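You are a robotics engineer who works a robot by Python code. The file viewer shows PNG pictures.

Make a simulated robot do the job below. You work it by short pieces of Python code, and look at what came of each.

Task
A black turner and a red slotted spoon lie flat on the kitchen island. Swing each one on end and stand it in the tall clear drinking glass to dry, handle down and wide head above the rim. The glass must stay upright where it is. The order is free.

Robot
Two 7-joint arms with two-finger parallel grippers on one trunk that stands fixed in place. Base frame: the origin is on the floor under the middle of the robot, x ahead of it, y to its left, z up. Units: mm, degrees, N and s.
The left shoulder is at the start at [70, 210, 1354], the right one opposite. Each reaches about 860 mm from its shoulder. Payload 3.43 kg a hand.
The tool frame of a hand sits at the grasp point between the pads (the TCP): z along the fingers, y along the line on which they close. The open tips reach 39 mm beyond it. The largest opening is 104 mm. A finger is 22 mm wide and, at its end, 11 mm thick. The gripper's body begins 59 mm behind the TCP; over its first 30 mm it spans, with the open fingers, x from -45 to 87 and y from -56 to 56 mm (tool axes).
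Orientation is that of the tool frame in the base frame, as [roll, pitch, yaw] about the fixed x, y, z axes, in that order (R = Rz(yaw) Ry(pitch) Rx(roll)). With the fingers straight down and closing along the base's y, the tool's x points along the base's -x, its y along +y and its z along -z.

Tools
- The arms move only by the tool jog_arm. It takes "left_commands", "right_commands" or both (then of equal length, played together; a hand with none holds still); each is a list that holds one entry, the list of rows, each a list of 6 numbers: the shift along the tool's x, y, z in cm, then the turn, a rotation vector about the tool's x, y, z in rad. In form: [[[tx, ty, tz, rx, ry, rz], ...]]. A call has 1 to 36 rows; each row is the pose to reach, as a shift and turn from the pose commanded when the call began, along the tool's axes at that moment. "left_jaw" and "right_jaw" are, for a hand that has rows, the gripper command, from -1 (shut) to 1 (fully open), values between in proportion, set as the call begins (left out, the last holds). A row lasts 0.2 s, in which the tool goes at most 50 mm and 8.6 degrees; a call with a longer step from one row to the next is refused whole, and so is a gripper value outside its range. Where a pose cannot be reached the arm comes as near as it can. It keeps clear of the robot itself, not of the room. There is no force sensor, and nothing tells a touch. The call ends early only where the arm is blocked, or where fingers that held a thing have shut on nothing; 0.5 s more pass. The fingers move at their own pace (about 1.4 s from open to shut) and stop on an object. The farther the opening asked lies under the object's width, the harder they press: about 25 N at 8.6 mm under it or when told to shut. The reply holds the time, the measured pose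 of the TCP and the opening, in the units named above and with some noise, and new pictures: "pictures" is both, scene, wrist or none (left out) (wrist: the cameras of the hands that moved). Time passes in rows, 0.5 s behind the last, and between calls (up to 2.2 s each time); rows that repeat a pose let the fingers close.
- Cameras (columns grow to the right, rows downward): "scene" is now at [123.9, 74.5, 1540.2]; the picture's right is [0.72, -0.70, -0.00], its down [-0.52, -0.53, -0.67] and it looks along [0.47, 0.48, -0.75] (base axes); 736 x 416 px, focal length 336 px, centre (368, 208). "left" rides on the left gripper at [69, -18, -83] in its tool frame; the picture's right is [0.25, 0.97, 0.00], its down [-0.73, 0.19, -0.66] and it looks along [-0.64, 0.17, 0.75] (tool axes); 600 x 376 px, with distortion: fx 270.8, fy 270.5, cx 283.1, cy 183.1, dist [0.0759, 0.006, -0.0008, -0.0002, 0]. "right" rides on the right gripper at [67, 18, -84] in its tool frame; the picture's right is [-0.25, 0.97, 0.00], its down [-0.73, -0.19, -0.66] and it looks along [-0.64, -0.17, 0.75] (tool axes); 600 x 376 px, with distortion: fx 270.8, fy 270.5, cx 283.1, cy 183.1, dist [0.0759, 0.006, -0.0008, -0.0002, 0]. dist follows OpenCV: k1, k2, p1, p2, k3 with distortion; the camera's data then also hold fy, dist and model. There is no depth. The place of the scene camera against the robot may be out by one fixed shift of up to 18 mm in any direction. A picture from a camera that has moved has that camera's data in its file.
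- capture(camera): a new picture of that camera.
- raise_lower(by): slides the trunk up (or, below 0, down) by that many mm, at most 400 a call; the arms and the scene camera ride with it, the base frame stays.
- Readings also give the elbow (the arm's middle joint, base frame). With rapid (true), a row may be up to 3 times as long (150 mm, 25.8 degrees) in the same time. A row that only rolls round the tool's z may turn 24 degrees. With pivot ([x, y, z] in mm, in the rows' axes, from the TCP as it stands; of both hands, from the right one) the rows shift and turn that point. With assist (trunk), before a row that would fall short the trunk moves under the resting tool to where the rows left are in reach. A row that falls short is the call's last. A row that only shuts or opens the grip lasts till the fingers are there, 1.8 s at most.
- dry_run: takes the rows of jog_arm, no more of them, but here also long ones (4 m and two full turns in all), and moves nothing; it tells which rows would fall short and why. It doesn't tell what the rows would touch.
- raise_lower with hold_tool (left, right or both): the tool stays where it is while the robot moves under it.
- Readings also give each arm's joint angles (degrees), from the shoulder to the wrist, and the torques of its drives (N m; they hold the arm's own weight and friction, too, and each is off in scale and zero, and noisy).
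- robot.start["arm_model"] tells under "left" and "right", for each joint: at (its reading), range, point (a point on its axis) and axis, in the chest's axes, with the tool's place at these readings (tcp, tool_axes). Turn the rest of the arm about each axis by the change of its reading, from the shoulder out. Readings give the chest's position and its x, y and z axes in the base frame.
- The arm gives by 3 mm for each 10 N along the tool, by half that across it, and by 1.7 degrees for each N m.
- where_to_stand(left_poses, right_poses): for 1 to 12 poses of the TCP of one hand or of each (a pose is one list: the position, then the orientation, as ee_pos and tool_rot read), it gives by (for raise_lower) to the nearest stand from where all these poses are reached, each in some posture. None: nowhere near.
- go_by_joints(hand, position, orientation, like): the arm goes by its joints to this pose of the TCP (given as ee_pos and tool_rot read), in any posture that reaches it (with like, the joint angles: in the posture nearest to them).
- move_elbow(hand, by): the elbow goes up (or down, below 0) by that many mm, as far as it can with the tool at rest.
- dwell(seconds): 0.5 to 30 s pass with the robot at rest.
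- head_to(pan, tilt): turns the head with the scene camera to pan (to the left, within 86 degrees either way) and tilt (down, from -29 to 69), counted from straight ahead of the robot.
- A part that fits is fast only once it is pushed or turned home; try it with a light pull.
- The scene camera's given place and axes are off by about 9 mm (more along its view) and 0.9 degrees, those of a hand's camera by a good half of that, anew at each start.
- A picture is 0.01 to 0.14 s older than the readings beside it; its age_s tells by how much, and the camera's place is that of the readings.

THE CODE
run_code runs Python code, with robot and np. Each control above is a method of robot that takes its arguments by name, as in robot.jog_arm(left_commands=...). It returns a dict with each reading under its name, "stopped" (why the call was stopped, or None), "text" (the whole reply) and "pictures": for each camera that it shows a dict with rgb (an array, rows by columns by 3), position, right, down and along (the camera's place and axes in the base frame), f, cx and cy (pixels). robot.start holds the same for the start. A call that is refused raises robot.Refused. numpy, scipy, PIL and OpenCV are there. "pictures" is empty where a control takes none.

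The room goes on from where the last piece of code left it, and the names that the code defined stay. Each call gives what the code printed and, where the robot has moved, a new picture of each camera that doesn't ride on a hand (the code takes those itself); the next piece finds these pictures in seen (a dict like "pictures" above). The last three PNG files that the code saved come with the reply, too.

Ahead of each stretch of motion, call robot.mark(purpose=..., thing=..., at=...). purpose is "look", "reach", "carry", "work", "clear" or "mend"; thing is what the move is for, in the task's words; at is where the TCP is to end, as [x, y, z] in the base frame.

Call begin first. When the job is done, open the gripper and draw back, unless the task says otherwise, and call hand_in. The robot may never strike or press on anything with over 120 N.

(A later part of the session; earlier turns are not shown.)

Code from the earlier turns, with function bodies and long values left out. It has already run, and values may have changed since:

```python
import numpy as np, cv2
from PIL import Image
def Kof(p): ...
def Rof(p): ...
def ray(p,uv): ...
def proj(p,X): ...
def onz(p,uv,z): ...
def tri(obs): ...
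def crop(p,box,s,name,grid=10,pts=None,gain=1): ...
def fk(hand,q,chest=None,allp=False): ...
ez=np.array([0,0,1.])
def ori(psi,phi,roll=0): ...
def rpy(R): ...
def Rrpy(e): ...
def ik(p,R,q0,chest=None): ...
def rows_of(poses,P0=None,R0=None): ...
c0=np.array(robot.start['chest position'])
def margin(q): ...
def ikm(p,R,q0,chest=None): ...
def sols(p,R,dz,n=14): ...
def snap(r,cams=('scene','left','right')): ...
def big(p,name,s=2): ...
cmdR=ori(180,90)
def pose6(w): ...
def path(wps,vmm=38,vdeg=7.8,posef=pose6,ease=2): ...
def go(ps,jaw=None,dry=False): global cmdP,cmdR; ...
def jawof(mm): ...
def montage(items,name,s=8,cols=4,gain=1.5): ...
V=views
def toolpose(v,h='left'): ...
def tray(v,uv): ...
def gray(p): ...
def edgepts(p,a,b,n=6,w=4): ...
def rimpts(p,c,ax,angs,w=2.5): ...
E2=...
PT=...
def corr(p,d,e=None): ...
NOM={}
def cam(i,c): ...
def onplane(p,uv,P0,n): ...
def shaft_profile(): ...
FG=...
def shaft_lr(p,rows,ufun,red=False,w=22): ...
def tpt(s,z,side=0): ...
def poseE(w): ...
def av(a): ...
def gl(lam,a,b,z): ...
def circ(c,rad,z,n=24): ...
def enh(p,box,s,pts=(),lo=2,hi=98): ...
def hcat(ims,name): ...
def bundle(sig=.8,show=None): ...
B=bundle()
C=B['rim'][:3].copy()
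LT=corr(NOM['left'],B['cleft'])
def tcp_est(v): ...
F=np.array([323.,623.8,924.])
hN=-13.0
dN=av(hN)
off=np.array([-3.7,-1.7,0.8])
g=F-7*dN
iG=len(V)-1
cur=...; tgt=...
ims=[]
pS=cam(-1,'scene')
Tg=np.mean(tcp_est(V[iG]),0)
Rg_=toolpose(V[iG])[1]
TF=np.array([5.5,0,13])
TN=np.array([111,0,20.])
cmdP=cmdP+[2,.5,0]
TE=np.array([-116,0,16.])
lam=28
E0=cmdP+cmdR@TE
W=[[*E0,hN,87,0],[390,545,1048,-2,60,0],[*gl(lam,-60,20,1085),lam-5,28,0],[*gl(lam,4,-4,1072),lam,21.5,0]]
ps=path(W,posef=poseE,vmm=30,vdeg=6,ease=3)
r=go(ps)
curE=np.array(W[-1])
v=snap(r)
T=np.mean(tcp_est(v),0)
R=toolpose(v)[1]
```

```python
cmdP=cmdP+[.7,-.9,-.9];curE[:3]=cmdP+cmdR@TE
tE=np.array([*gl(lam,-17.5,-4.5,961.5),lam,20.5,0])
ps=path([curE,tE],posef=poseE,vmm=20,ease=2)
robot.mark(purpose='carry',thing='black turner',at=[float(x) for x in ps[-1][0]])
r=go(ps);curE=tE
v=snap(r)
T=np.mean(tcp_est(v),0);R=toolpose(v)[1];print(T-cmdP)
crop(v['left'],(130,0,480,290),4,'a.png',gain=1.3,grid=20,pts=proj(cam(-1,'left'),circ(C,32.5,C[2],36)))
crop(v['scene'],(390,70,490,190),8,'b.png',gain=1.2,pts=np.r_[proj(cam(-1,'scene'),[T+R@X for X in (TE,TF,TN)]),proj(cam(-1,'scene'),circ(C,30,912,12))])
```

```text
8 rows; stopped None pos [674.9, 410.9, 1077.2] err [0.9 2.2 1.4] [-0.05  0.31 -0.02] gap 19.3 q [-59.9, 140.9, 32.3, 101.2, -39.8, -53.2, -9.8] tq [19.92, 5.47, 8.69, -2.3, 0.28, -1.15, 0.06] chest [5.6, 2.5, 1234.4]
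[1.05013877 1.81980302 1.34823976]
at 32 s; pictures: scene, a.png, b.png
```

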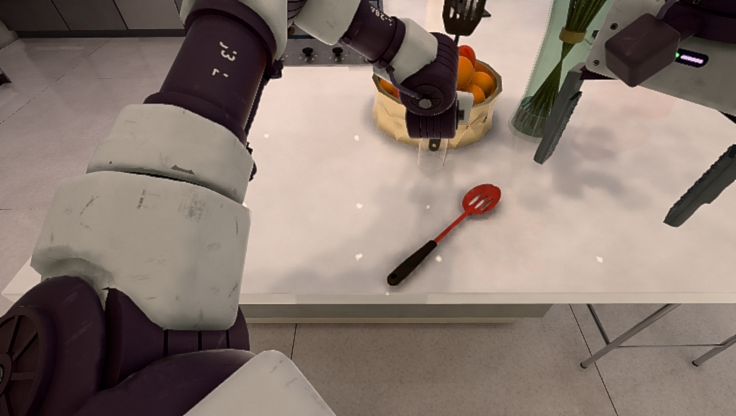

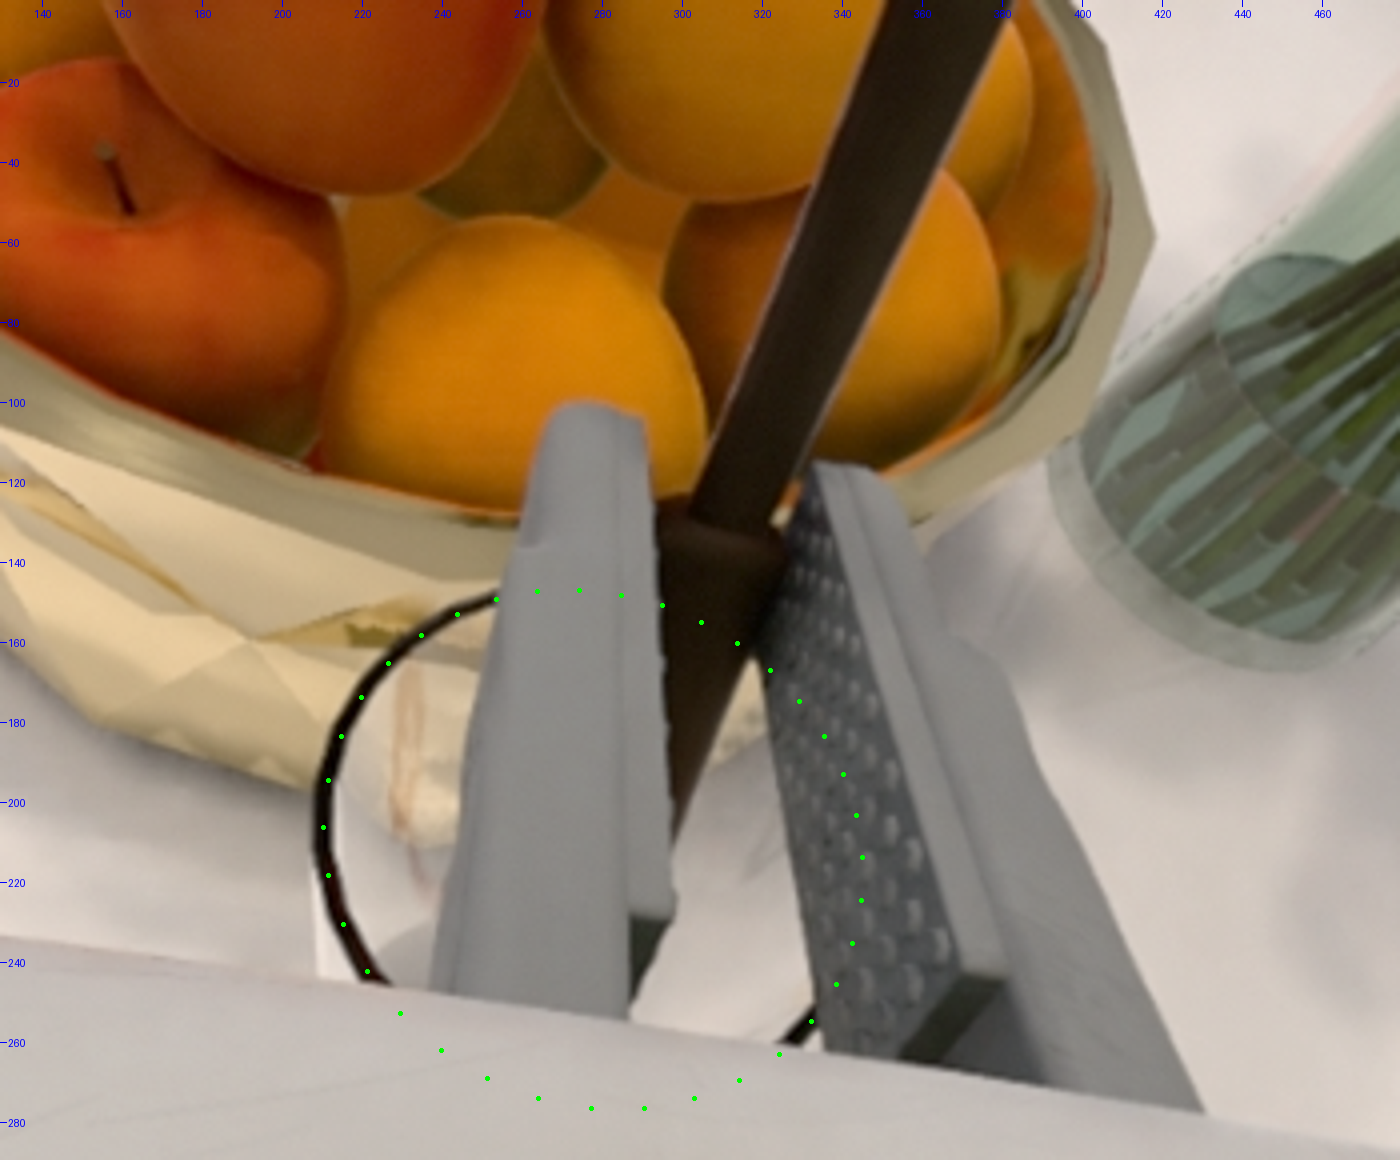

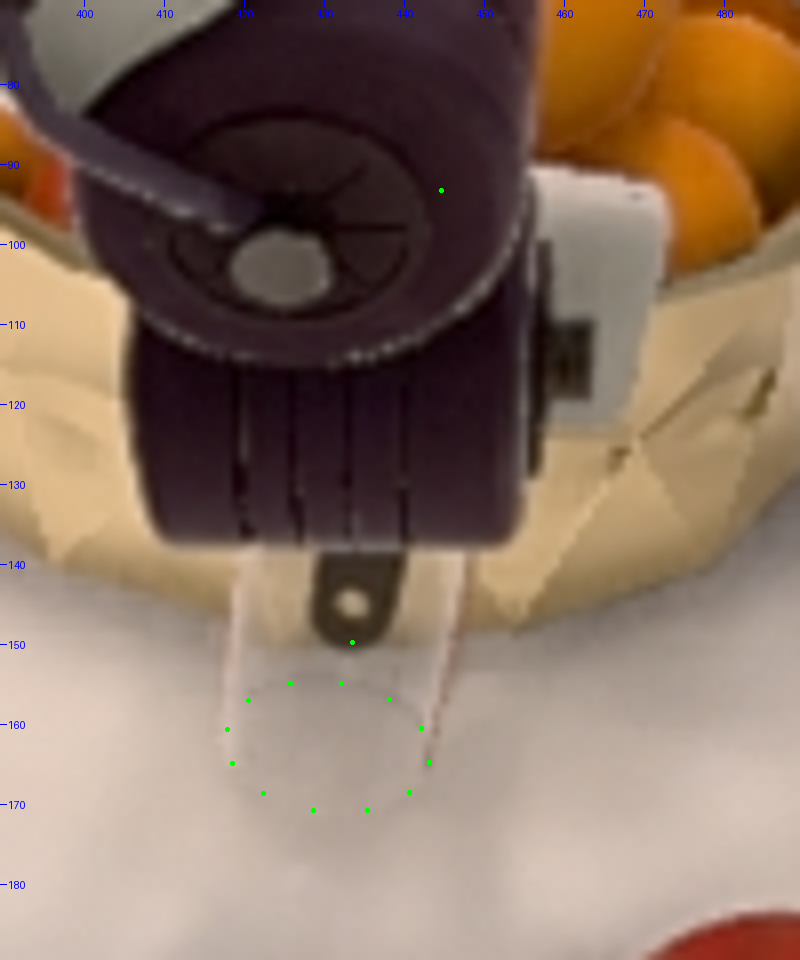

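```python
curE=curE.copy();curE[:3]+=-3*av(lam)-1.5*av(lam+90)-3*ez
r=go([poseE(curE)])
robot.mark(purpose='clear',thing='black turner',at=[float(x) for x in cmdP])
r=go([poseE(curE)],jaw=jawof(27))
v=snap(r)
T=np.mean(tcp_est(v),0);R=toolpose(v)[1];print(T-cmdP)
crop(v['left'],(130,0,480,290),4,'a.png',gain=1.3,grid=20,pts=proj(cam(-1,'left'),circ(C,32.5,C[2],36)))
crop(v['scene'],(390,0,510,190),6,'b.png',gain=1.2,pts=np.r_[proj(cam(-1,'scene'),circ(C,30,912,12))])
```

```text
1 rows; stopped None pos [671.5, 405.6, 1074.5] err [-0.5 -0.4  1.7] [-0.05  0.31  0.08] gap 19.3 q [-60.3, 141.0, 32.5, 101.9, -40.7, -54.0, -8.8] tq [18.94, 6.48, 9.07, -2.19, 0.14, -1.17, 0.06] chest [5.6, 2.5, 1234.3]
1 rows; stopped None pos [671.7, 405.2, 1074.2] err [-0.3 -0.8  1.4] [ 0.28 -0.08  0.06] gap 27.1 q [-60.5, 141.1, 32.5, 101.9, -40.6, -54.5, -8.7] tq [18.46, 6.2, 8.46, -2.03, 0.28, -1.11, 0.01] chest [5.5, 2.4, 1234.4]
[0.11074754 0.30814905 1.76803276]
at 33 s; pictures: scene, a.png, b.png
```

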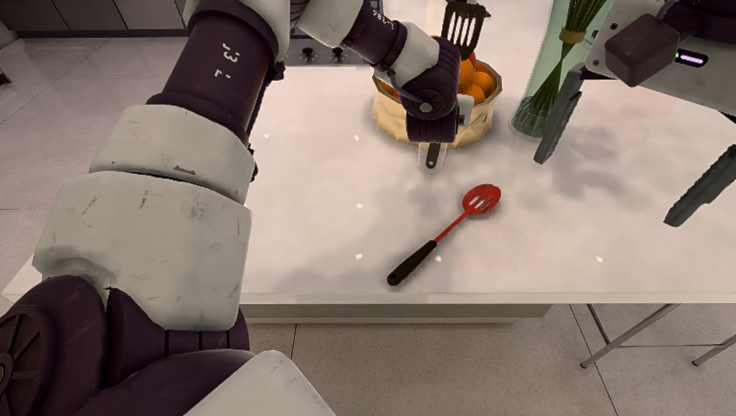

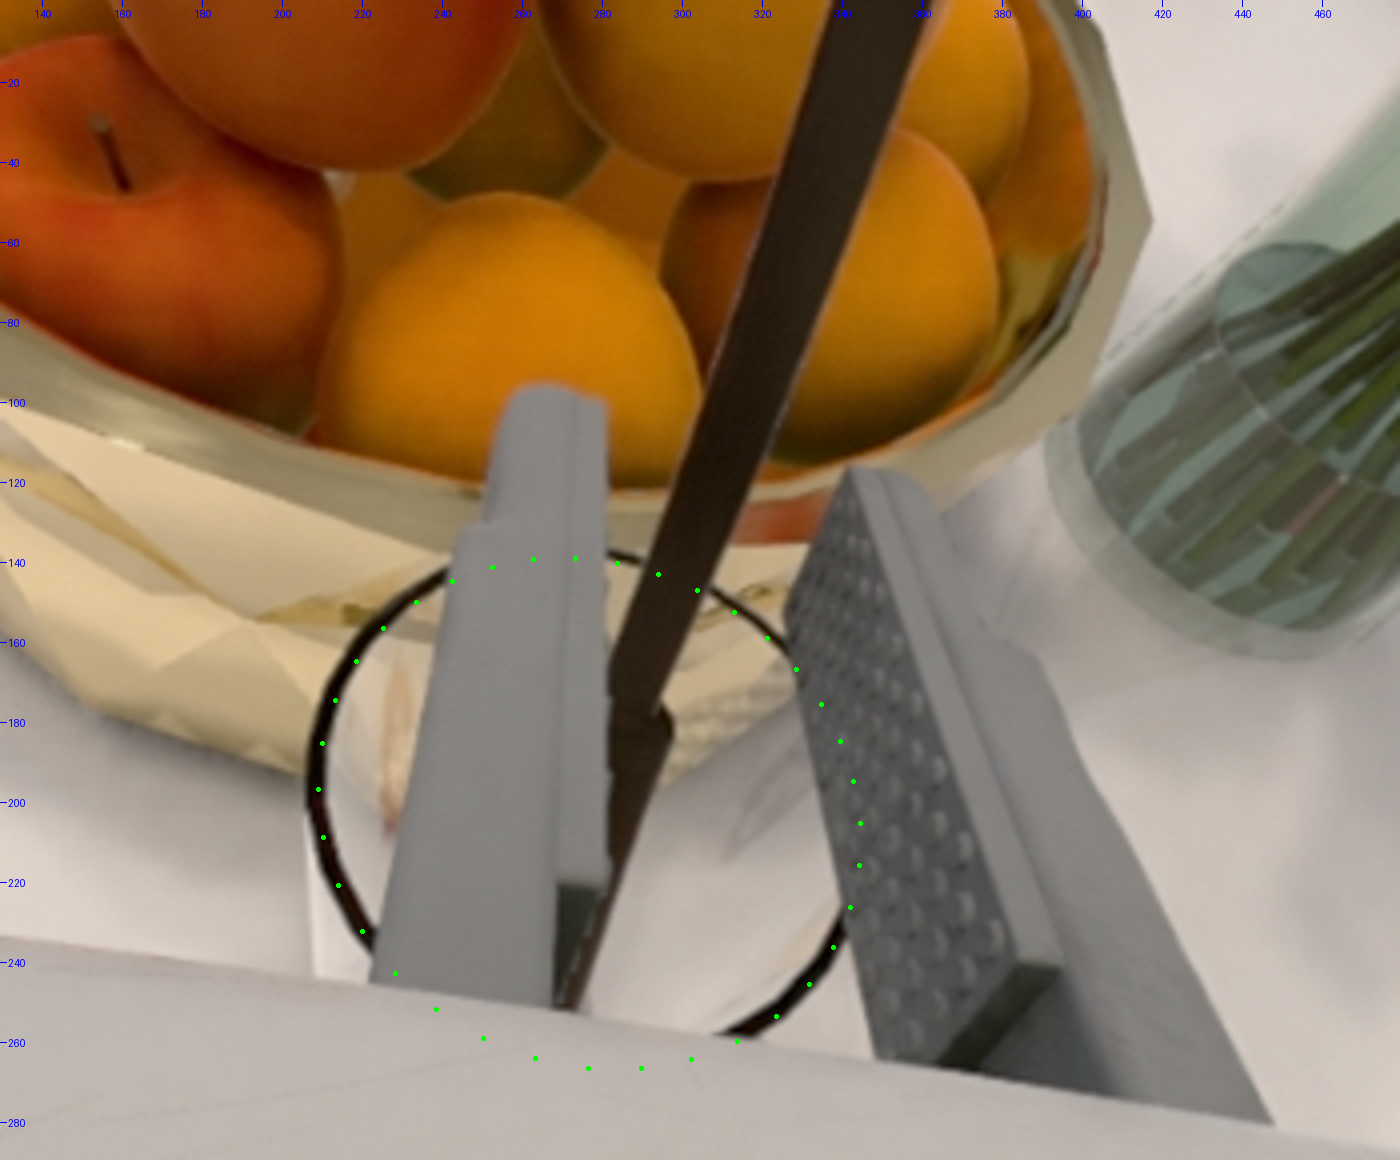

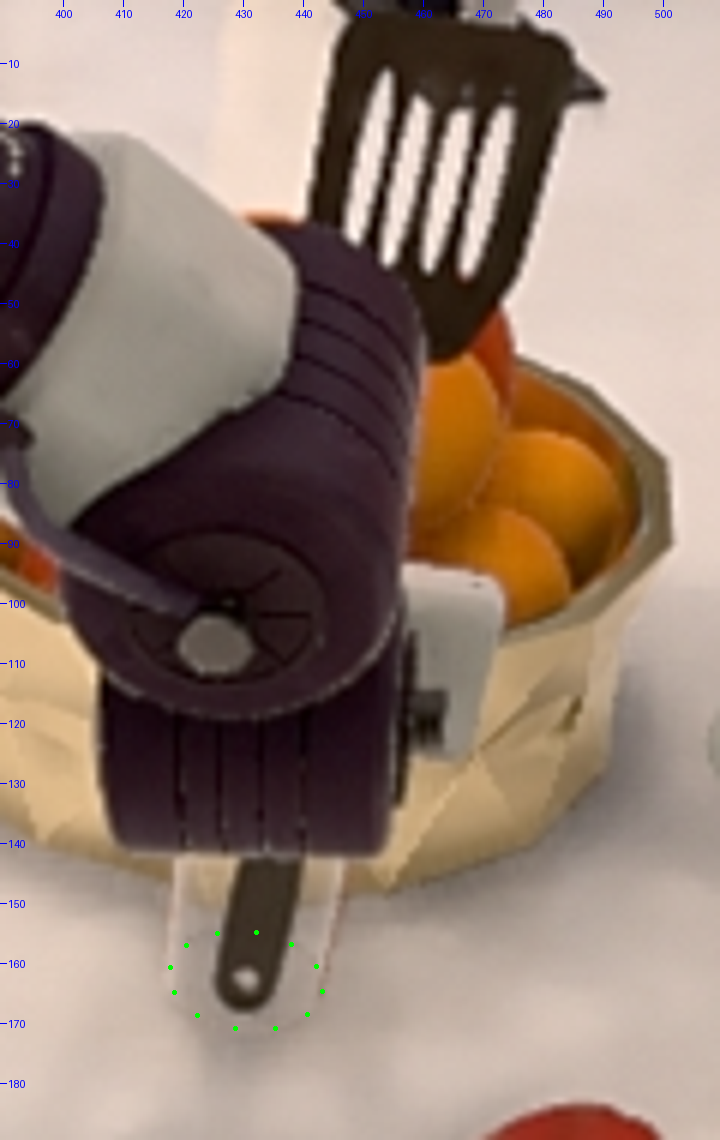

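```python
cmdP=cmdP+[0,0,1.];cur=np.array([*cmdP,lam,20.5,0])
back=np.array([*(cmdP-cmdR[:,2]*70+[0,0,10]),lam,23,0])
gS=B['s_ferr']-7*av(-1)
seq=[back,[530,310,1080,12,60,0],[gS[0],gS[1],985,-1,90,0],[gS[0],gS[1],936,-1,90,0],[480,262,990,-1,87,0],[530,380,1130,-25,50,0],[600,450,1190,-50,10,0],[648,432,1185,-55,2,0],[648,432,1068,-55,2,0]]
for n in (3,4,len(seq)): go([pose6(w) for w in seq[:n]],dry=True)
ch=np.array(r['chest position']);q=np.array(r['left_joint angles']);Q=[]
for w in seq:
    q,e=ikm(*pose6(w),q,ch);Q.append(q);print(np.round(w),q.round(),round(e,1))
qb,e=ikm(*pose6([gS[0],gS[1],1020,-1,90,0]),np.array([122,39,-128,111,-66,17,-23.]),ch)
for qa in Q[:2]:
  print()
  for s in np.linspace(0,1,11):
    T,A,P=fk('left',qa+(qb-qa)*s,ch,allp=True);print(T.round(),A[:,2].round(2),P[3].round(),P[5].round())
```

```text
3 every row is in reach
4 every row is in reach
9 left hand would fall short: row 8, 9 (row 8: joint 1 at its end (1 is at the shoulder); short by 34.0 mm and 6.0 degrees; another posture of the arm reaches the last pose; with assist the robot looks for a place from which the rows are in reach)
[ 614.  375. 1108.   28.   23.    0.] [-55. 141.  38. 116. -64. -54.  11.] 0.0
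[ 530  310 1080   12   60    0] [-46. 133.  45. 121. -61. -11. -11.] 0.0
[474. 257. 985.  -1.  90.   0.] [-59. 143.  43. 112. -57.  13. -22.] 0.0
[474. 257. 936.  -1.  90.   0.] [-64. 145.  39. 110. -51.   9. -22.] 0.0
[480 262 990  -1  87   0] [-57. 142.  42. 113. -56.  11. -22.] 0.0
[ 530  380 1130  -25   50    0] [-36. 107.  46. 111. -53.   7. -75.] 0.0
[ 600  450 1190  -50   10    0] [-57. 108.  36.  72.  23.  53. -77.] 0.0
[ 648  432 1185  -55    2    0] [-65. 119.  23.  62.  58.  41. -54.] 29.4
[ 648  432 1068  -55    2    0] [-65. 121.  10.  72.  55.  29. -67.] 66.7

[ 614.  375. 1108.] [ 0.81  0.43 -0.39] [ 321.  417. 1381.] [ 452.  289. 1186.]
[ 551.  518. 1149.] [ 0.65  0.64 -0.4 ] [ 240.  469. 1410.] [ 420.  391. 1229.]
[ 465.  609. 1134.] [ 0.48  0.71 -0.52] [ 162.  512. 1398.] [ 369.  468. 1237.]
[ 399.  635. 1071.] [ 0.36  0.62 -0.69] [ 105.  543. 1354.] [ 326.  511. 1209.]
[374. 600. 990.] [ 0.32  0.41 -0.85] [  83.  561. 1291.] [ 310.  517. 1160.]
[389. 518. 927.] [ 0.31  0.14 -0.94] [  99.  564. 1231.] [ 327.  490. 1114.]
[421. 417. 900.] [ 0.28 -0.12 -0.95] [ 147.  554. 1192.] [ 364.  440. 1090.]
[447. 322. 906.] [ 0.2  -0.28 -0.94] [ 212.  533. 1187.] [ 407.  378. 1093.]
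[460. 258. 931.] [ 0.09 -0.31 -0.94] [ 275.  501. 1219.] [ 441.  320. 1120.]
[467. 236. 968.] [ 0.02 -0.21 -0.98] [ 317.  462. 1285.] [ 463.  278. 1163.]
[ 474.  257. 1020.] [ 0. -0. -1.] [ 326.  417. 1371.] [ 474.  257. 1220.]

[ 530.  310. 1080.] [ 0.49  0.1  -0.87] [ 274.  452. 1398.] [ 432.  289. 1253.]
[ 495.  420. 1100.] [ 0.46  0.2  -0.86] [ 198.  495. 1405.] [ 402.  379. 1272.]
[ 447.  484. 1086.] [ 0.42  0.19 -0.89] [ 134.  529. 1377.] [ 363.  447. 1263.]
[ 412.  498. 1043.] [ 0.39  0.07 -0.92] [  95.  552. 1327.] [ 335.  484. 1226.]
[402. 466. 994.] [ 0.36 -0.11 -0.93] [  89.  563. 1267.] [ 330.  488. 1178.]
[412. 402. 957.] [ 0.31 -0.3  -0.9 ] [ 115.  562. 1216.] [ 350.  461. 1137.]
[428. 326. 942.] [ 0.22 -0.44 -0.87] [ 165.  549. 1187.] [ 384.  413. 1116.]
[440. 259. 945.] [ 0.11 -0.49 -0.87] [ 227.  527. 1190.] [ 419.  357. 1118.]
[448. 221. 957.] [ 0.01 -0.42 -0.91] [ 283.  496. 1226.] [ 446.  305. 1138.]
[458. 220. 979.] [-0.03 -0.25 -0.97] [ 320.  459. 1290.] [ 464.  270. 1172.]
[ 474.  257. 1020.] [ 0. -0. -1.] [ 326.  417. 1371.] [ 474.  257. 1220.]
at 33 s; pictures: scene
```

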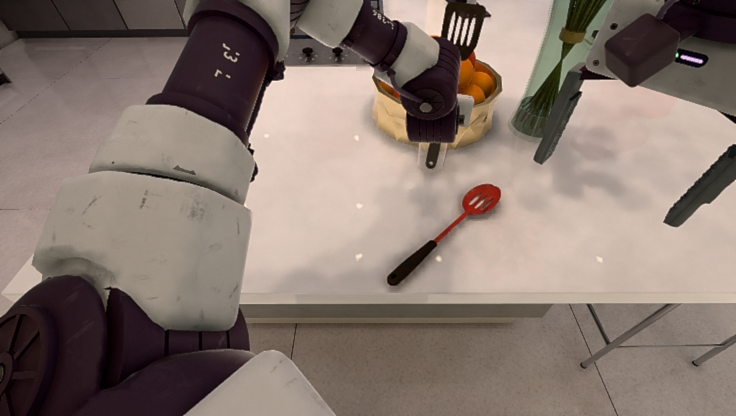

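```python
def best(p,R,q,dz):
    q=np.array(q,float)
    for k in range(2):q,e=ikm(np.array(p,float),R,q,c0+dz*ez)
    return f'{q.round()} e{e:.0f} m{margin(q):.0f}'
print(ori(-45,0,12)[:,0])
for dz in [-120,-180,-240,-300]:
    print(dz)
    for z,phi in [(936,90),(985,90),(1030,75)]: print('  grasp',z,best([gS[0],gS[1],z],ori(-1,phi),Q[2],dz))
    for psi in [-35,-45,-55]:
        print('  ',psi,[best(gl(28,-12,30,z),ori(psi,2,12),[-45,120,20,75,30,36,-60],dz) for z in (1185,1070)])
```

```text
[-0.14701577 -0.14701577  0.9781476 ]
-120
  grasp 936 [-64. 146.  39. 110. -50.   9. -22.] e0 m1
  grasp 985 [-59. 144.  43. 112. -57.  14. -22.] e0 m3
  grasp 1030 [-52. 137.  47. 125. -58.  -0. -16.] e0 m10
   -35 ['[-53. 119.   8.  78.  53.  18. -76.] e0 m13', '[-65. 123.   3.  80.  59.   8. -80.] e29 m1']
   -45 ['[-65. 121.  15.  63.  64.  30. -64.] e2 m1', '[-65. 122.   6.  76.  58.  19. -79.] e44 m1']
   -55 ['[-65. 119.  23.  62.  59.  41. -66.] e26 m1', '[-65. 120.  10.  73.  56.  30. -79.] e62 m1']
-180
  grasp 936 [-58. 143.  44. 112. -58.  15. -22.] e0 m4
  grasp 985 [-51. 143.  46. 112. -62.  21. -22.] e0 m4
  grasp 1030 [-44. 137.  50. 124. -63.   9. -16.] e0 m10
   -35 ['[-43. 116.  12.  81.  39.  23. -77.] e0 m23', '[-65. 123.   5.  73.  64.  12. -74.] e1 m1']
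   -45 ['[-56. 119.  19.  66.  54.  36. -65.] e0 m10', '[-65. 122.   9.  69.  63.  24. -71.] e20 m1']
   -55 ['[-65. 118.  36.  59.  51.  51. -64.] e13 m1', '[-65. 120.  15.  67.  59.  35. -72.] e41 m1']
-240
  grasp 936 [-50. 143.  46. 112. -63.  23. -23.] e0 m4
  grasp 985 [-44. 144.  47. 110. -66.  29. -25.] e0 m3
  grasp 1030 [-36. 138.  50. 120. -66.  19. -18.] e0 m9
   -35 ['[-35. 117.  14.  81.  31.  26. -75.] e0 m30', '[-52. 119.   8.  79.  52.  18. -76.] e0 m14']
   -45 ['[-48. 119.  21.  66.  45.  40. -64.] e0 m18', '[-65. 121.  17.  62.  64.  31. -64.] e1 m1']
   -55 ['[-65. 117.  51.  55.  37.  60. -67.] e3 m1', '[-65. 119.  23.  62.  59.  42. -66.] e24 m1']
-300
  grasp 936 [-43. 144.  47. 109. -67.  31. -25.] e0 m3
  grasp 985 [-38. 146.  48. 106. -71.  37. -29.] e0 m1
  grasp 1030 [-28. 142.  48. 115. -67.  28. -22.] e0 m5
   -35 ['[-29. 120.  14.  77.  28.  30. -69.] e0 m27', '[-42. 116.  13.  82.  38.  23. -77.] e0 m24']
   -45 ['[-43. 120.  26.  63.  38.  45. -62.] e0 m23', '[-55. 119.  19.  66.  53.  36. -65.] e0 m11']
   -55 ['[-61. 119.  58.  51.  25.  66. -70.] e0 m5', '[-65. 118.  37.  58.  50.  52. -64.] e12 m1']
at 33 s; pictures: none, as the robot has not moved
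```

```python
tgt=np.array([gS[0]+2,gS[1],988,-1,86,0])
ps=path([cur,np.array([*(cmdP-cmdR[:,2]*30+[0,0,3]),lam,21,0]),back,[535,312,1075,12,58,0],tgt],vmm=32,vdeg=7,ease=3)
robot.mark(purpose='reach',thing='red slotted spoon',at=[float(gS[0]),float(gS[1]),936])
r=go(ps)
if r:
    cur=tgt;v=snap(r);big(v['left'],'left.png');print(np.mean(tcp_est(v),0)-cmdP)
    crop(v['scene'],(390,0,510,190),6,'b.png',gain=1.2,pts=np.r_[proj(cam(-1,'scene'),circ(C,30,912,12))])
```

```text
16 rows; stopped None pos [474.1, 259.0, 990.5] err [-1.8  1.6  2.5] [ 0.   0.1 -0.1] gap 27.1 q [-57.8, 141.1, 45.4, 116.0, -57.8, 8.7, -19.8] tq [16.83, 4.14, 8.99, -0.49, 0.08, -0.13, 0.09] chest [5.0, 1.4, 1233.1]
[-2.08184609  0.98268067  2.28757682]
at 37 s; pictures: scene, left.png, b.png
```

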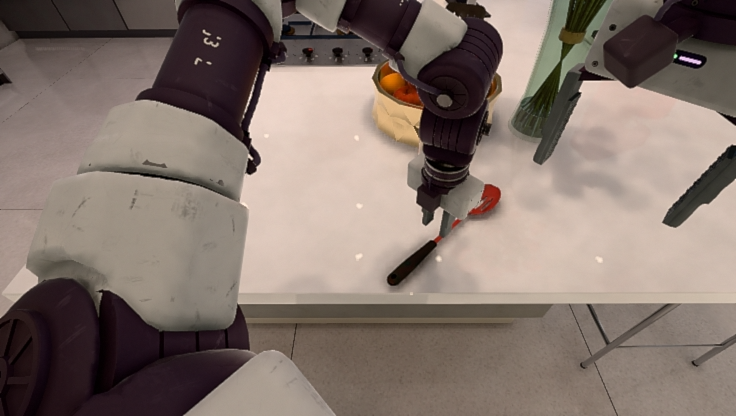

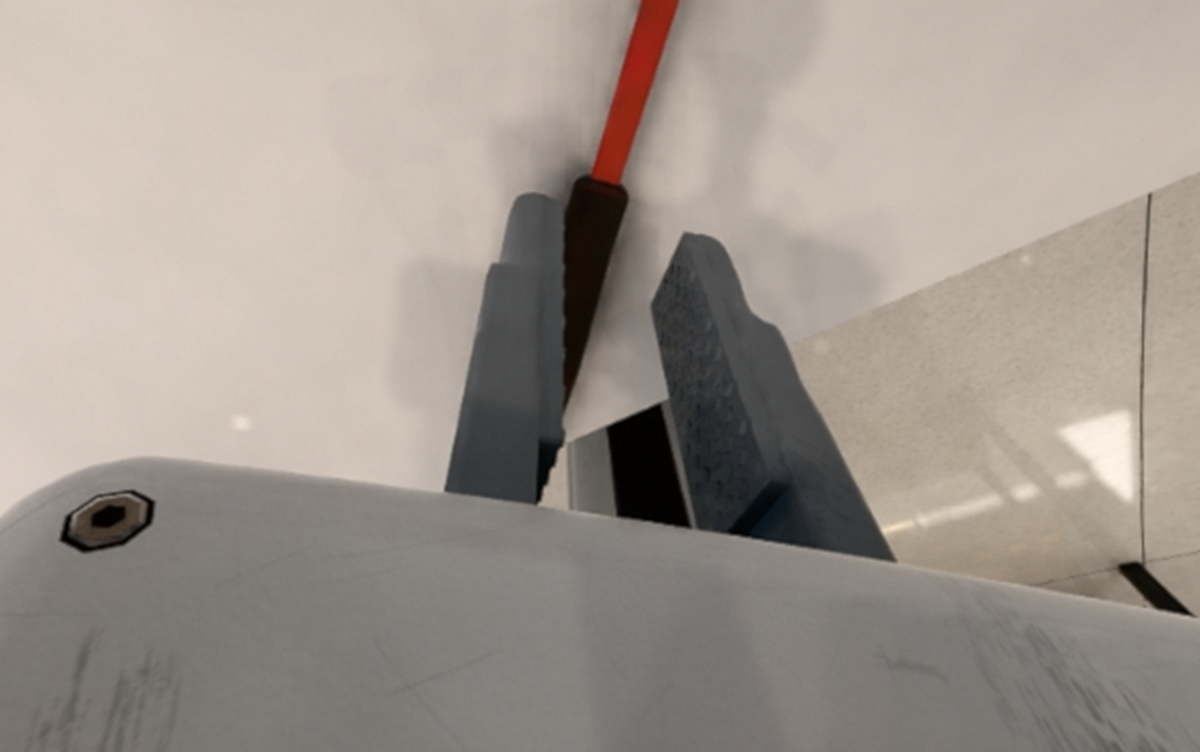

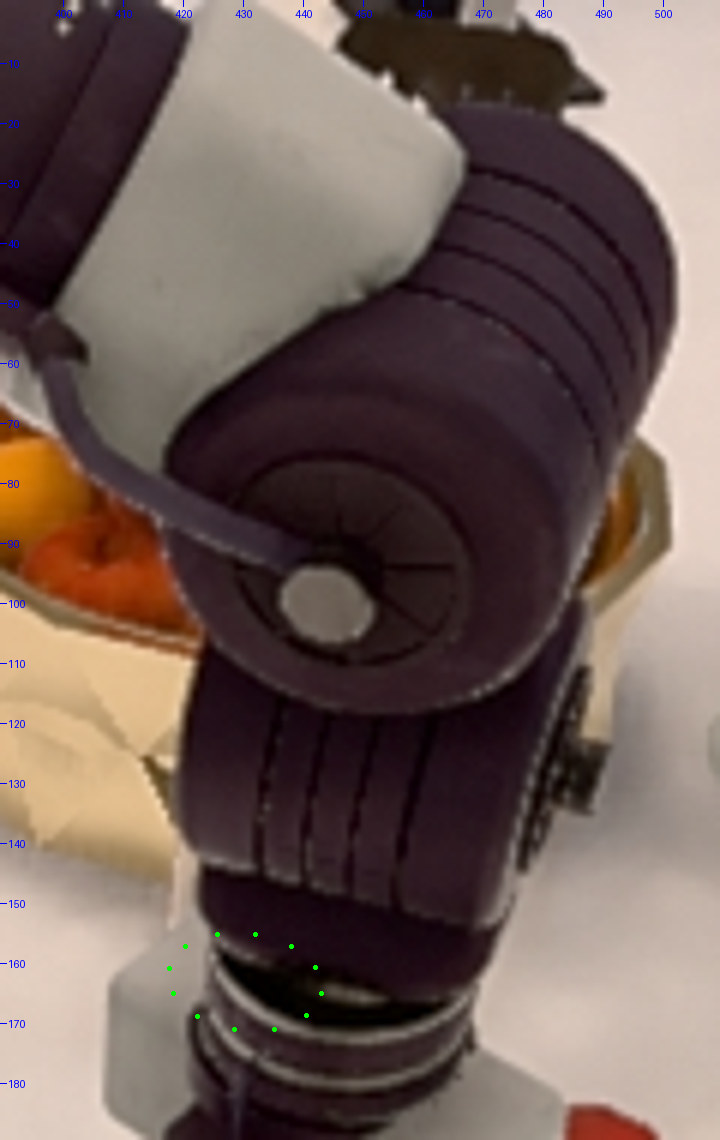

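```python
iS=len(V)-1
robot.mark(purpose='reach',thing='red slotted spoon',at=[float(gS[0]),float(gS[1]),936])
r=robot.raise_lower(by=-170,hold_tool='left');print(r['stopped'],r['text'])
v=snap(r);print(np.mean(tcp_est(v),0)-cmdP)
ims=[]
for i in (iS,iS+1):
    crop(V[i]['left'],(265,55,345,145),9,'/tmp/t.bmp',gain=2.2,pts=proj(cam(i,'left'),B['s_ferr']));ims.append(Image.open('/tmp/t.bmp').copy())
hcat(ims,'a.png');big(v['right'],'b.png')
crop(v['scene'],(370,90,530,230),7,'c.png',gain=1.4,pts=proj(cam(-1,'scene'),[B['s_ferr'],B['s_neck']]))
```

```text
None time: 40.1
left_ee_pos: [475.3, 258.6, 990.5]
left_tool_rot: [179.9, -3.9, -1.0]
left_finger_gap: 27.1
left_joint angles: [-37.1, 143.2, 49.8, 110.4, -70.2, 32.4, -25.3]
left_joint torques: [14.36, 6.55, 8.45, -2.73, 0.14, -0.09, 0.09]
left_elbow: [264.0, 401.9, 1289.4]
right_ee_pos: [438.9, 81.3, 1080.2]
right_tool_rot: [-179.8, -0.1, -180.0]
right_finger_gap: 103.8
right_joint angles: [149.2, -9.6, -120.5, 83.2, -52.7, 62.3, -172.0]
right_joint torques: [12.44, 8.69, 2.75, -6.69, 0.24, 0.07, 0.05]
right_elbow: [261.2, -122.9, 1356.9]
trunk travel left (down, up): [-559.0, 381.0]
chest position: [3.6, 1.1, 1064.4]
chest axes: [[1.0, 0.0, -0.0034], [0.0, 1.0, -0.0017], [0.0034, 0.0017, 1.0]]
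head pan, tilt: [45.6, 48.1]
[-1.16980542  1.45463967  2.65297587]
at 40 s; pictures: scene, a.png, b.png, c.png
```

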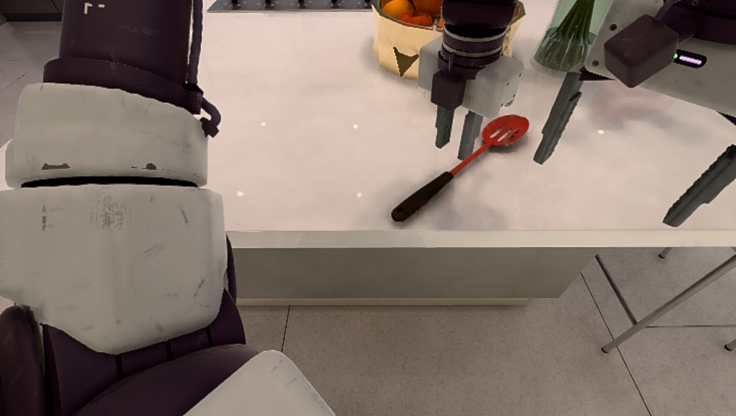

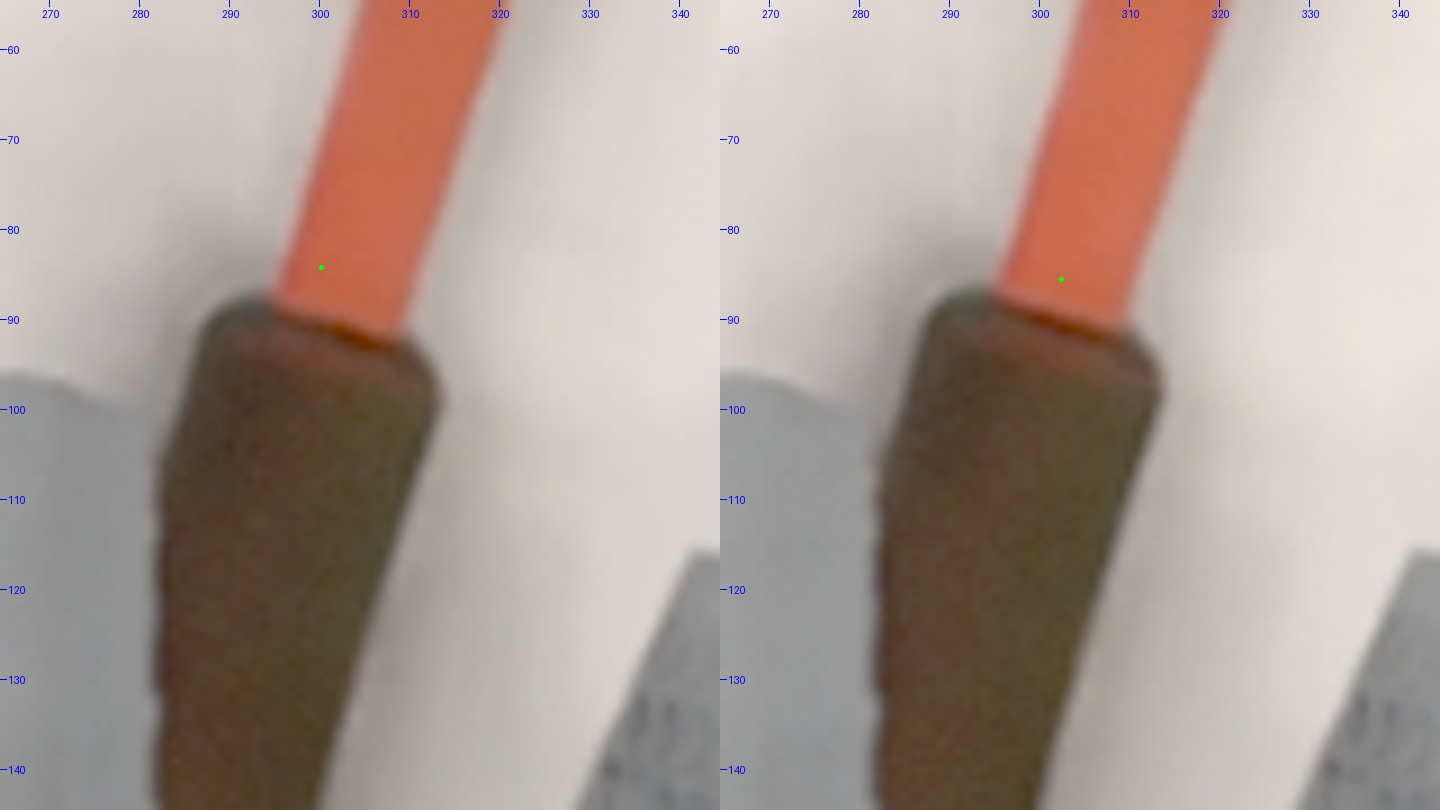

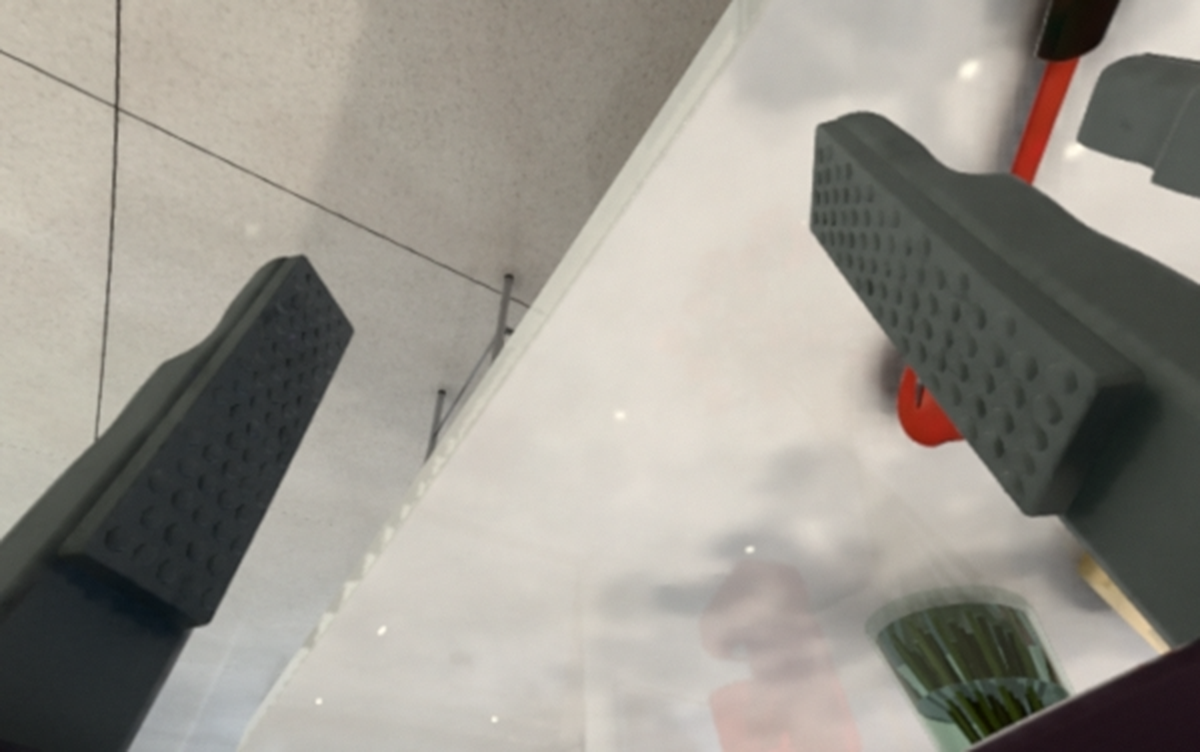

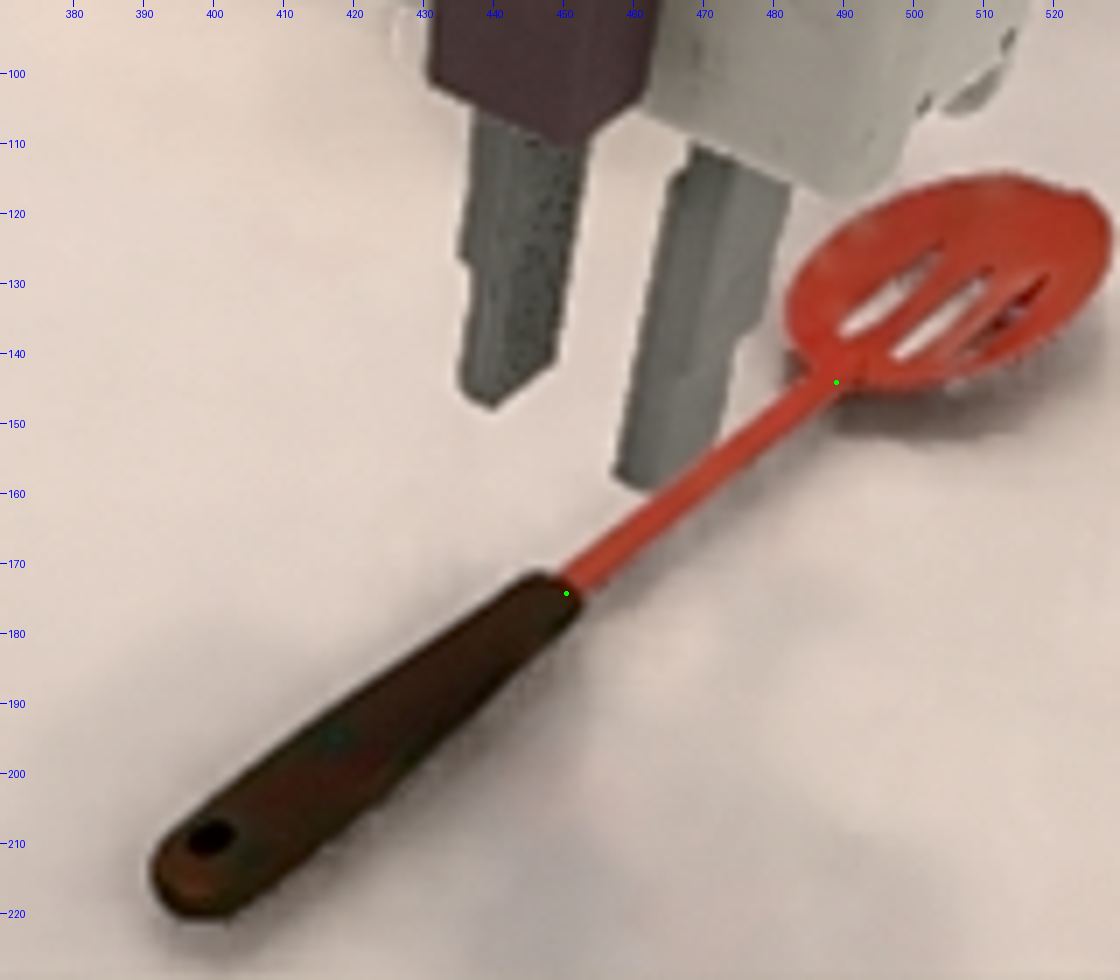

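```python
j=iS+1
PT['s_ferr']+=[(iS,'left',(302,90.3)),(j,'left',(302.3,89.7)),(j,'scene',(450.8,173.5)),(j,'right',(530.5,29.5))]
PT['s_neck']+=[(j,'scene',(488.5,143.3))];PT['s_hole']+=[(j,'scene',(399.5,209))];PT['s_slot']+=[(j,'scene',(503.5,134.7))];PT['s_tip']+=[(j,'scene',(521,116.7))]
FG+=[(j,'scene','left',-1,-1,(439.7,148.2),.7),(j,'scene','left',1,-1,(449,141),.7),(j,'scene','left',-1,1,(456.8,157.3),.7)]
E2+=[('near',j,'scene',edgepts(V[j]['scene'],(250,231.5),(620,231),w=3)),('near',j,'left',edgepts(V[j]['left'],(405,167),(590,89),n=5))]
print(E2[-2][3].round(1),E2[-1][3].round(1))
B=bundle();C=B['rim'][:3].copy();LT=corr(NOM['left'],B['cleft'])
print(B[j,'left'].round(2),B[j,'scene'].round(2))
pj=cam(j,'left');dS=B['s_neck']-B['s_hole'];hS=np.degrees(np.arctan2(dS[1],dS[0]));dS=av(hS);nS=av(hS+90);print(hS)
for l,r_,v_ in shaft_lr(V[j]['left'],list(range(5,81,15))+[97],lambda v:328-v*.29,w=24):
    a,b=onz(pj,(l,v_),B['s_ferr'][2]),onz(pj,(r_,v_),B['s_ferr'][2])
    print(v_,round(((a+b)/2-B['s_ferr'])@dS,1),'side',round(((a+b)/2-B['s_ferr'])@nS,1),'w',round(abs((a-b)@nS),2))
for uv in edgepts(V[j]['left'],(312,104),(287,188),n=8,w=3):
    a=onz(pj,uv,B['s_ferr'][2])-B['s_ferr'];print(round(a@dS,1),round(a@nS,1))
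crop(V[j]['right'],(495,0,600,100),9,'a.png',gain=2,pts=proj(cam(j,'right'),B['s_ferr']))
```

```text
[[250.  231.6]
 [324.  230.3]
 [398.  229. ]
 [472.  230.6]
 [546.  230.7]
 [620.  228.3]] [[404.7 166.2]
 [450.9 146.8]
 [497.2 127.2]
 [543.3 107.4]
 [589.6  88. ]]
cscene [ 0.74 -9.24 -5.73  0.5   0.15  0.81] +- [1.9 2.1 1.3 0.2 0.2 0.1]
cleft [-11.54   8.01  -1.17  -0.33   0.48   0.02] +- [0.3 0.4 0.6 0.1 0.1 0.1]
cright [ 3.63 -0.79 20.85  0.14  0.3  -0.03] +- [0.5 0.5 0.5 0.2 0.2 0.1]
t_neck [357.66 655.25 918.46] +- [1.  2.4 3.4]
t_ferr [254.39 677.84 922.67] +- [1.  1.1 1.7]
t_end [133.59 700.05 920.49] +- [1.6 1.3 1.9]
t_c1 [459.22 670.18 919.37] +- [1.8 2.8 3.9]
t_c2 [446.03 605.33 921.75] +- [1.5 2.  3.3]
s_ferr [479.36 255.93 920.36] +- [0.5 0.5 1. ]
s_neck [587.05 255.19 918.17] +- [2.2 1.2 2.6]
s_slot [631.96 251.72 914.42] +- [2.6 1.3 2.8]
s_tip [680.72 250.76 928.79] +- [3.1 1.5 3. ]
s_hole [367.71 259.63 926.09] +- [2.6 2.  4.3]
tab [908.94 421.53  44.88 598.68] +- [1.  0.8 0.2 3.3]
rim [ 664.93  408.16 1048.87   32.63] +- [0.9 0.6 1.1 0.2]
fg [ 2.03 10.52  0.18] +- [0.3 0.1 0. ]
res pright [ 0.5 -0.1  1.7  0.2  0.5 -0.1]
[ 0.28 -0.74  0.07 -0.04 -0.01  0.02] [ 0.01 -0.21 -0.19 -0.03  0.02 -0.03]
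-1.1607825037780672
5 42.2 side 0.4 w 9.22
20 35.9 side 0.4 w 9.23
35 29.1 side 0.3 w 9.21
50 21.8 side 0.3 w 9.26
65 14.1 side 0.3 w 9.16
80 5.6 side 0.4 w 8.86
97 -4.7 side 0.6 w 16.56
-6.9 -8.6
-14.9 -8.8
-23.4 -9.1
-32.4 -9.7
-42.1 -10.2
-52.4 -11.0
-63.4 -11.7
-75.2 -12.2
at 40 s; pictures: a.png
```

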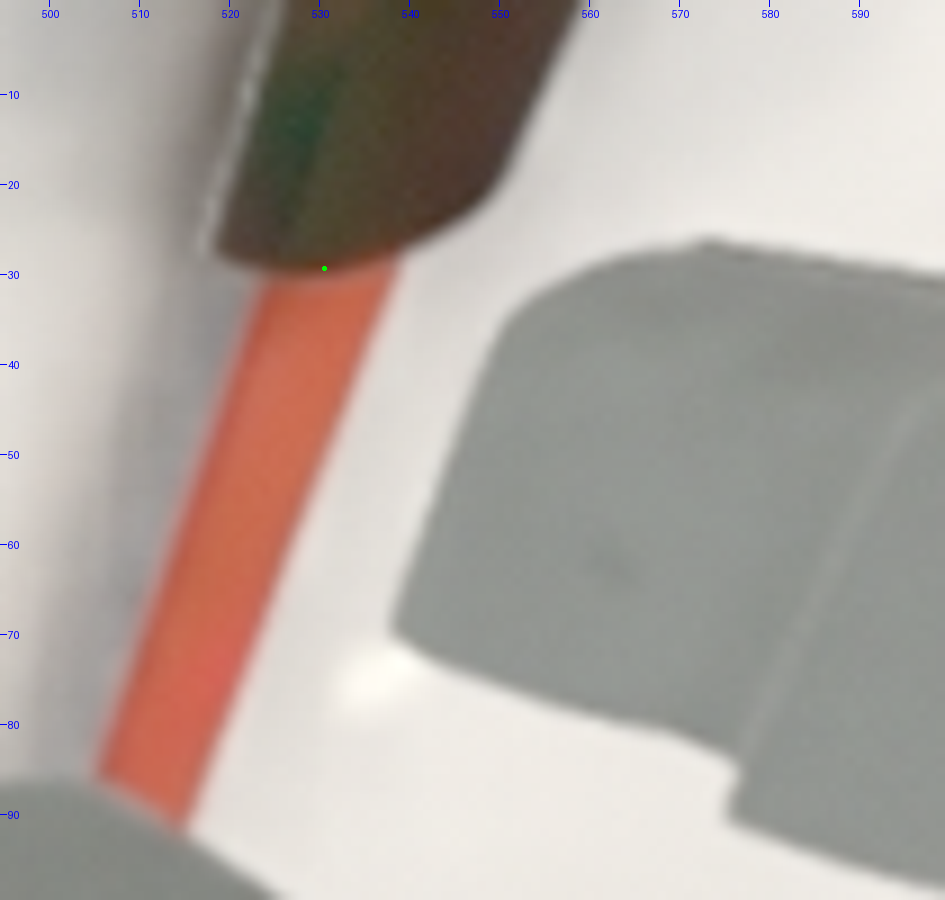

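```python
Tj=cam(j,'left')['position']-toolpose(V[j])[1]@LT['position'];print(Tj,tcp_est(V[j]))
cmdP=Tj.copy();cur=cur.copy();cur[:3]=cmdP
hS=-1.0;FS=B['s_ferr']+[0,.3,0];g=FS-7*av(hS)
tgt=np.array([g[0],g[1],936.8,hS,90,0])
robot.mark(purpose='reach',thing='red slotted spoon',at=[float(g[0]),float(g[1]),935.5])
r=go(path([cur,tgt],vmm=22))
if r:
    cur=tgt;v=snap(r);print(np.mean(tcp_est(v),0)-cmdP)
    cur=cur.copy();cur[2]-=1.5
    r=go([pose6(cur)]*3,jaw=-1)
    v=snap(r);iG=len(V)-1
    if 12<r['left_finger_gap']<22:
        robot.mark(purpose='carry',thing='red slotted spoon',at=[640,430,1070])
        tgt=cur+[3,8,45,0,-4,0]
        r=go(path([cur,tgt],vmm=22));cur=tgt;v=snap(r)
    ims=[]
    for i in (iG,len(V)-1):
        crop(V[i]['left'],(220,0,420,280),3,'/tmp/t.bmp',gain=1.6,grid=20);ims.append(Image.open('/tmp/t.bmp').copy())
    hcat(ims,'a.png');crop(v['scene'],(370,70,550,220),7,'b.png',gain=1.3);crop(v['right'],(450,0,600,200),5,'c.png',gain=1.6)
```

```text
[474.31307443 258.27461673 990.86867846] (array([475.3, 258.6, 990.5]), array([474.06387062, 259.04490866, 990.80595174]))
5 rows; stopped None pos [470.9, 255.3, 936.7] err [-1.5 -1.1 -0.1] [ 0.1 -0.2  0.2] gap 27.1 q [-43.4, 143.6, 47.8, 111.6, -66.5, 29.0, -23.2] tq [16.29, 5.29, 9.21, -1.95, 0.04, -0.06, 0.1] chest [3.9, 1.0, 1064.4]
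[-0.56907334 -0.40970661  0.15088088]
3 rows; stopped None pos [472.7, 256.0, 936.0] err [ 0.3 -0.4  0.7] [-0.  -0.1  0.2] gap 19.6 q [-43.6, 143.6, 47.7, 111.5, -66.4, 28.9, -23.4] tq [14.27, 5.59, 7.51, -2.21, 0.19, -0.11, 0.02] chest [3.4, 0.9, 1064.4]
5 rows; stopped None pos [476.8, 265.8, 978.9] err [ 1.4  1.4 -1.4] [-0.3   0.1   0.08] gap 19.6 q [-38.2, 142.1, 48.8, 110.7, -69.3, 30.7, -25.8] tq [15.67, 7.04, 9.0, -2.97, -0.01, 0.0, 0.0] chest [3.6, 0.9, 1063.4]
at 44 s; pictures: scene, a.png, b.png, c.png
```

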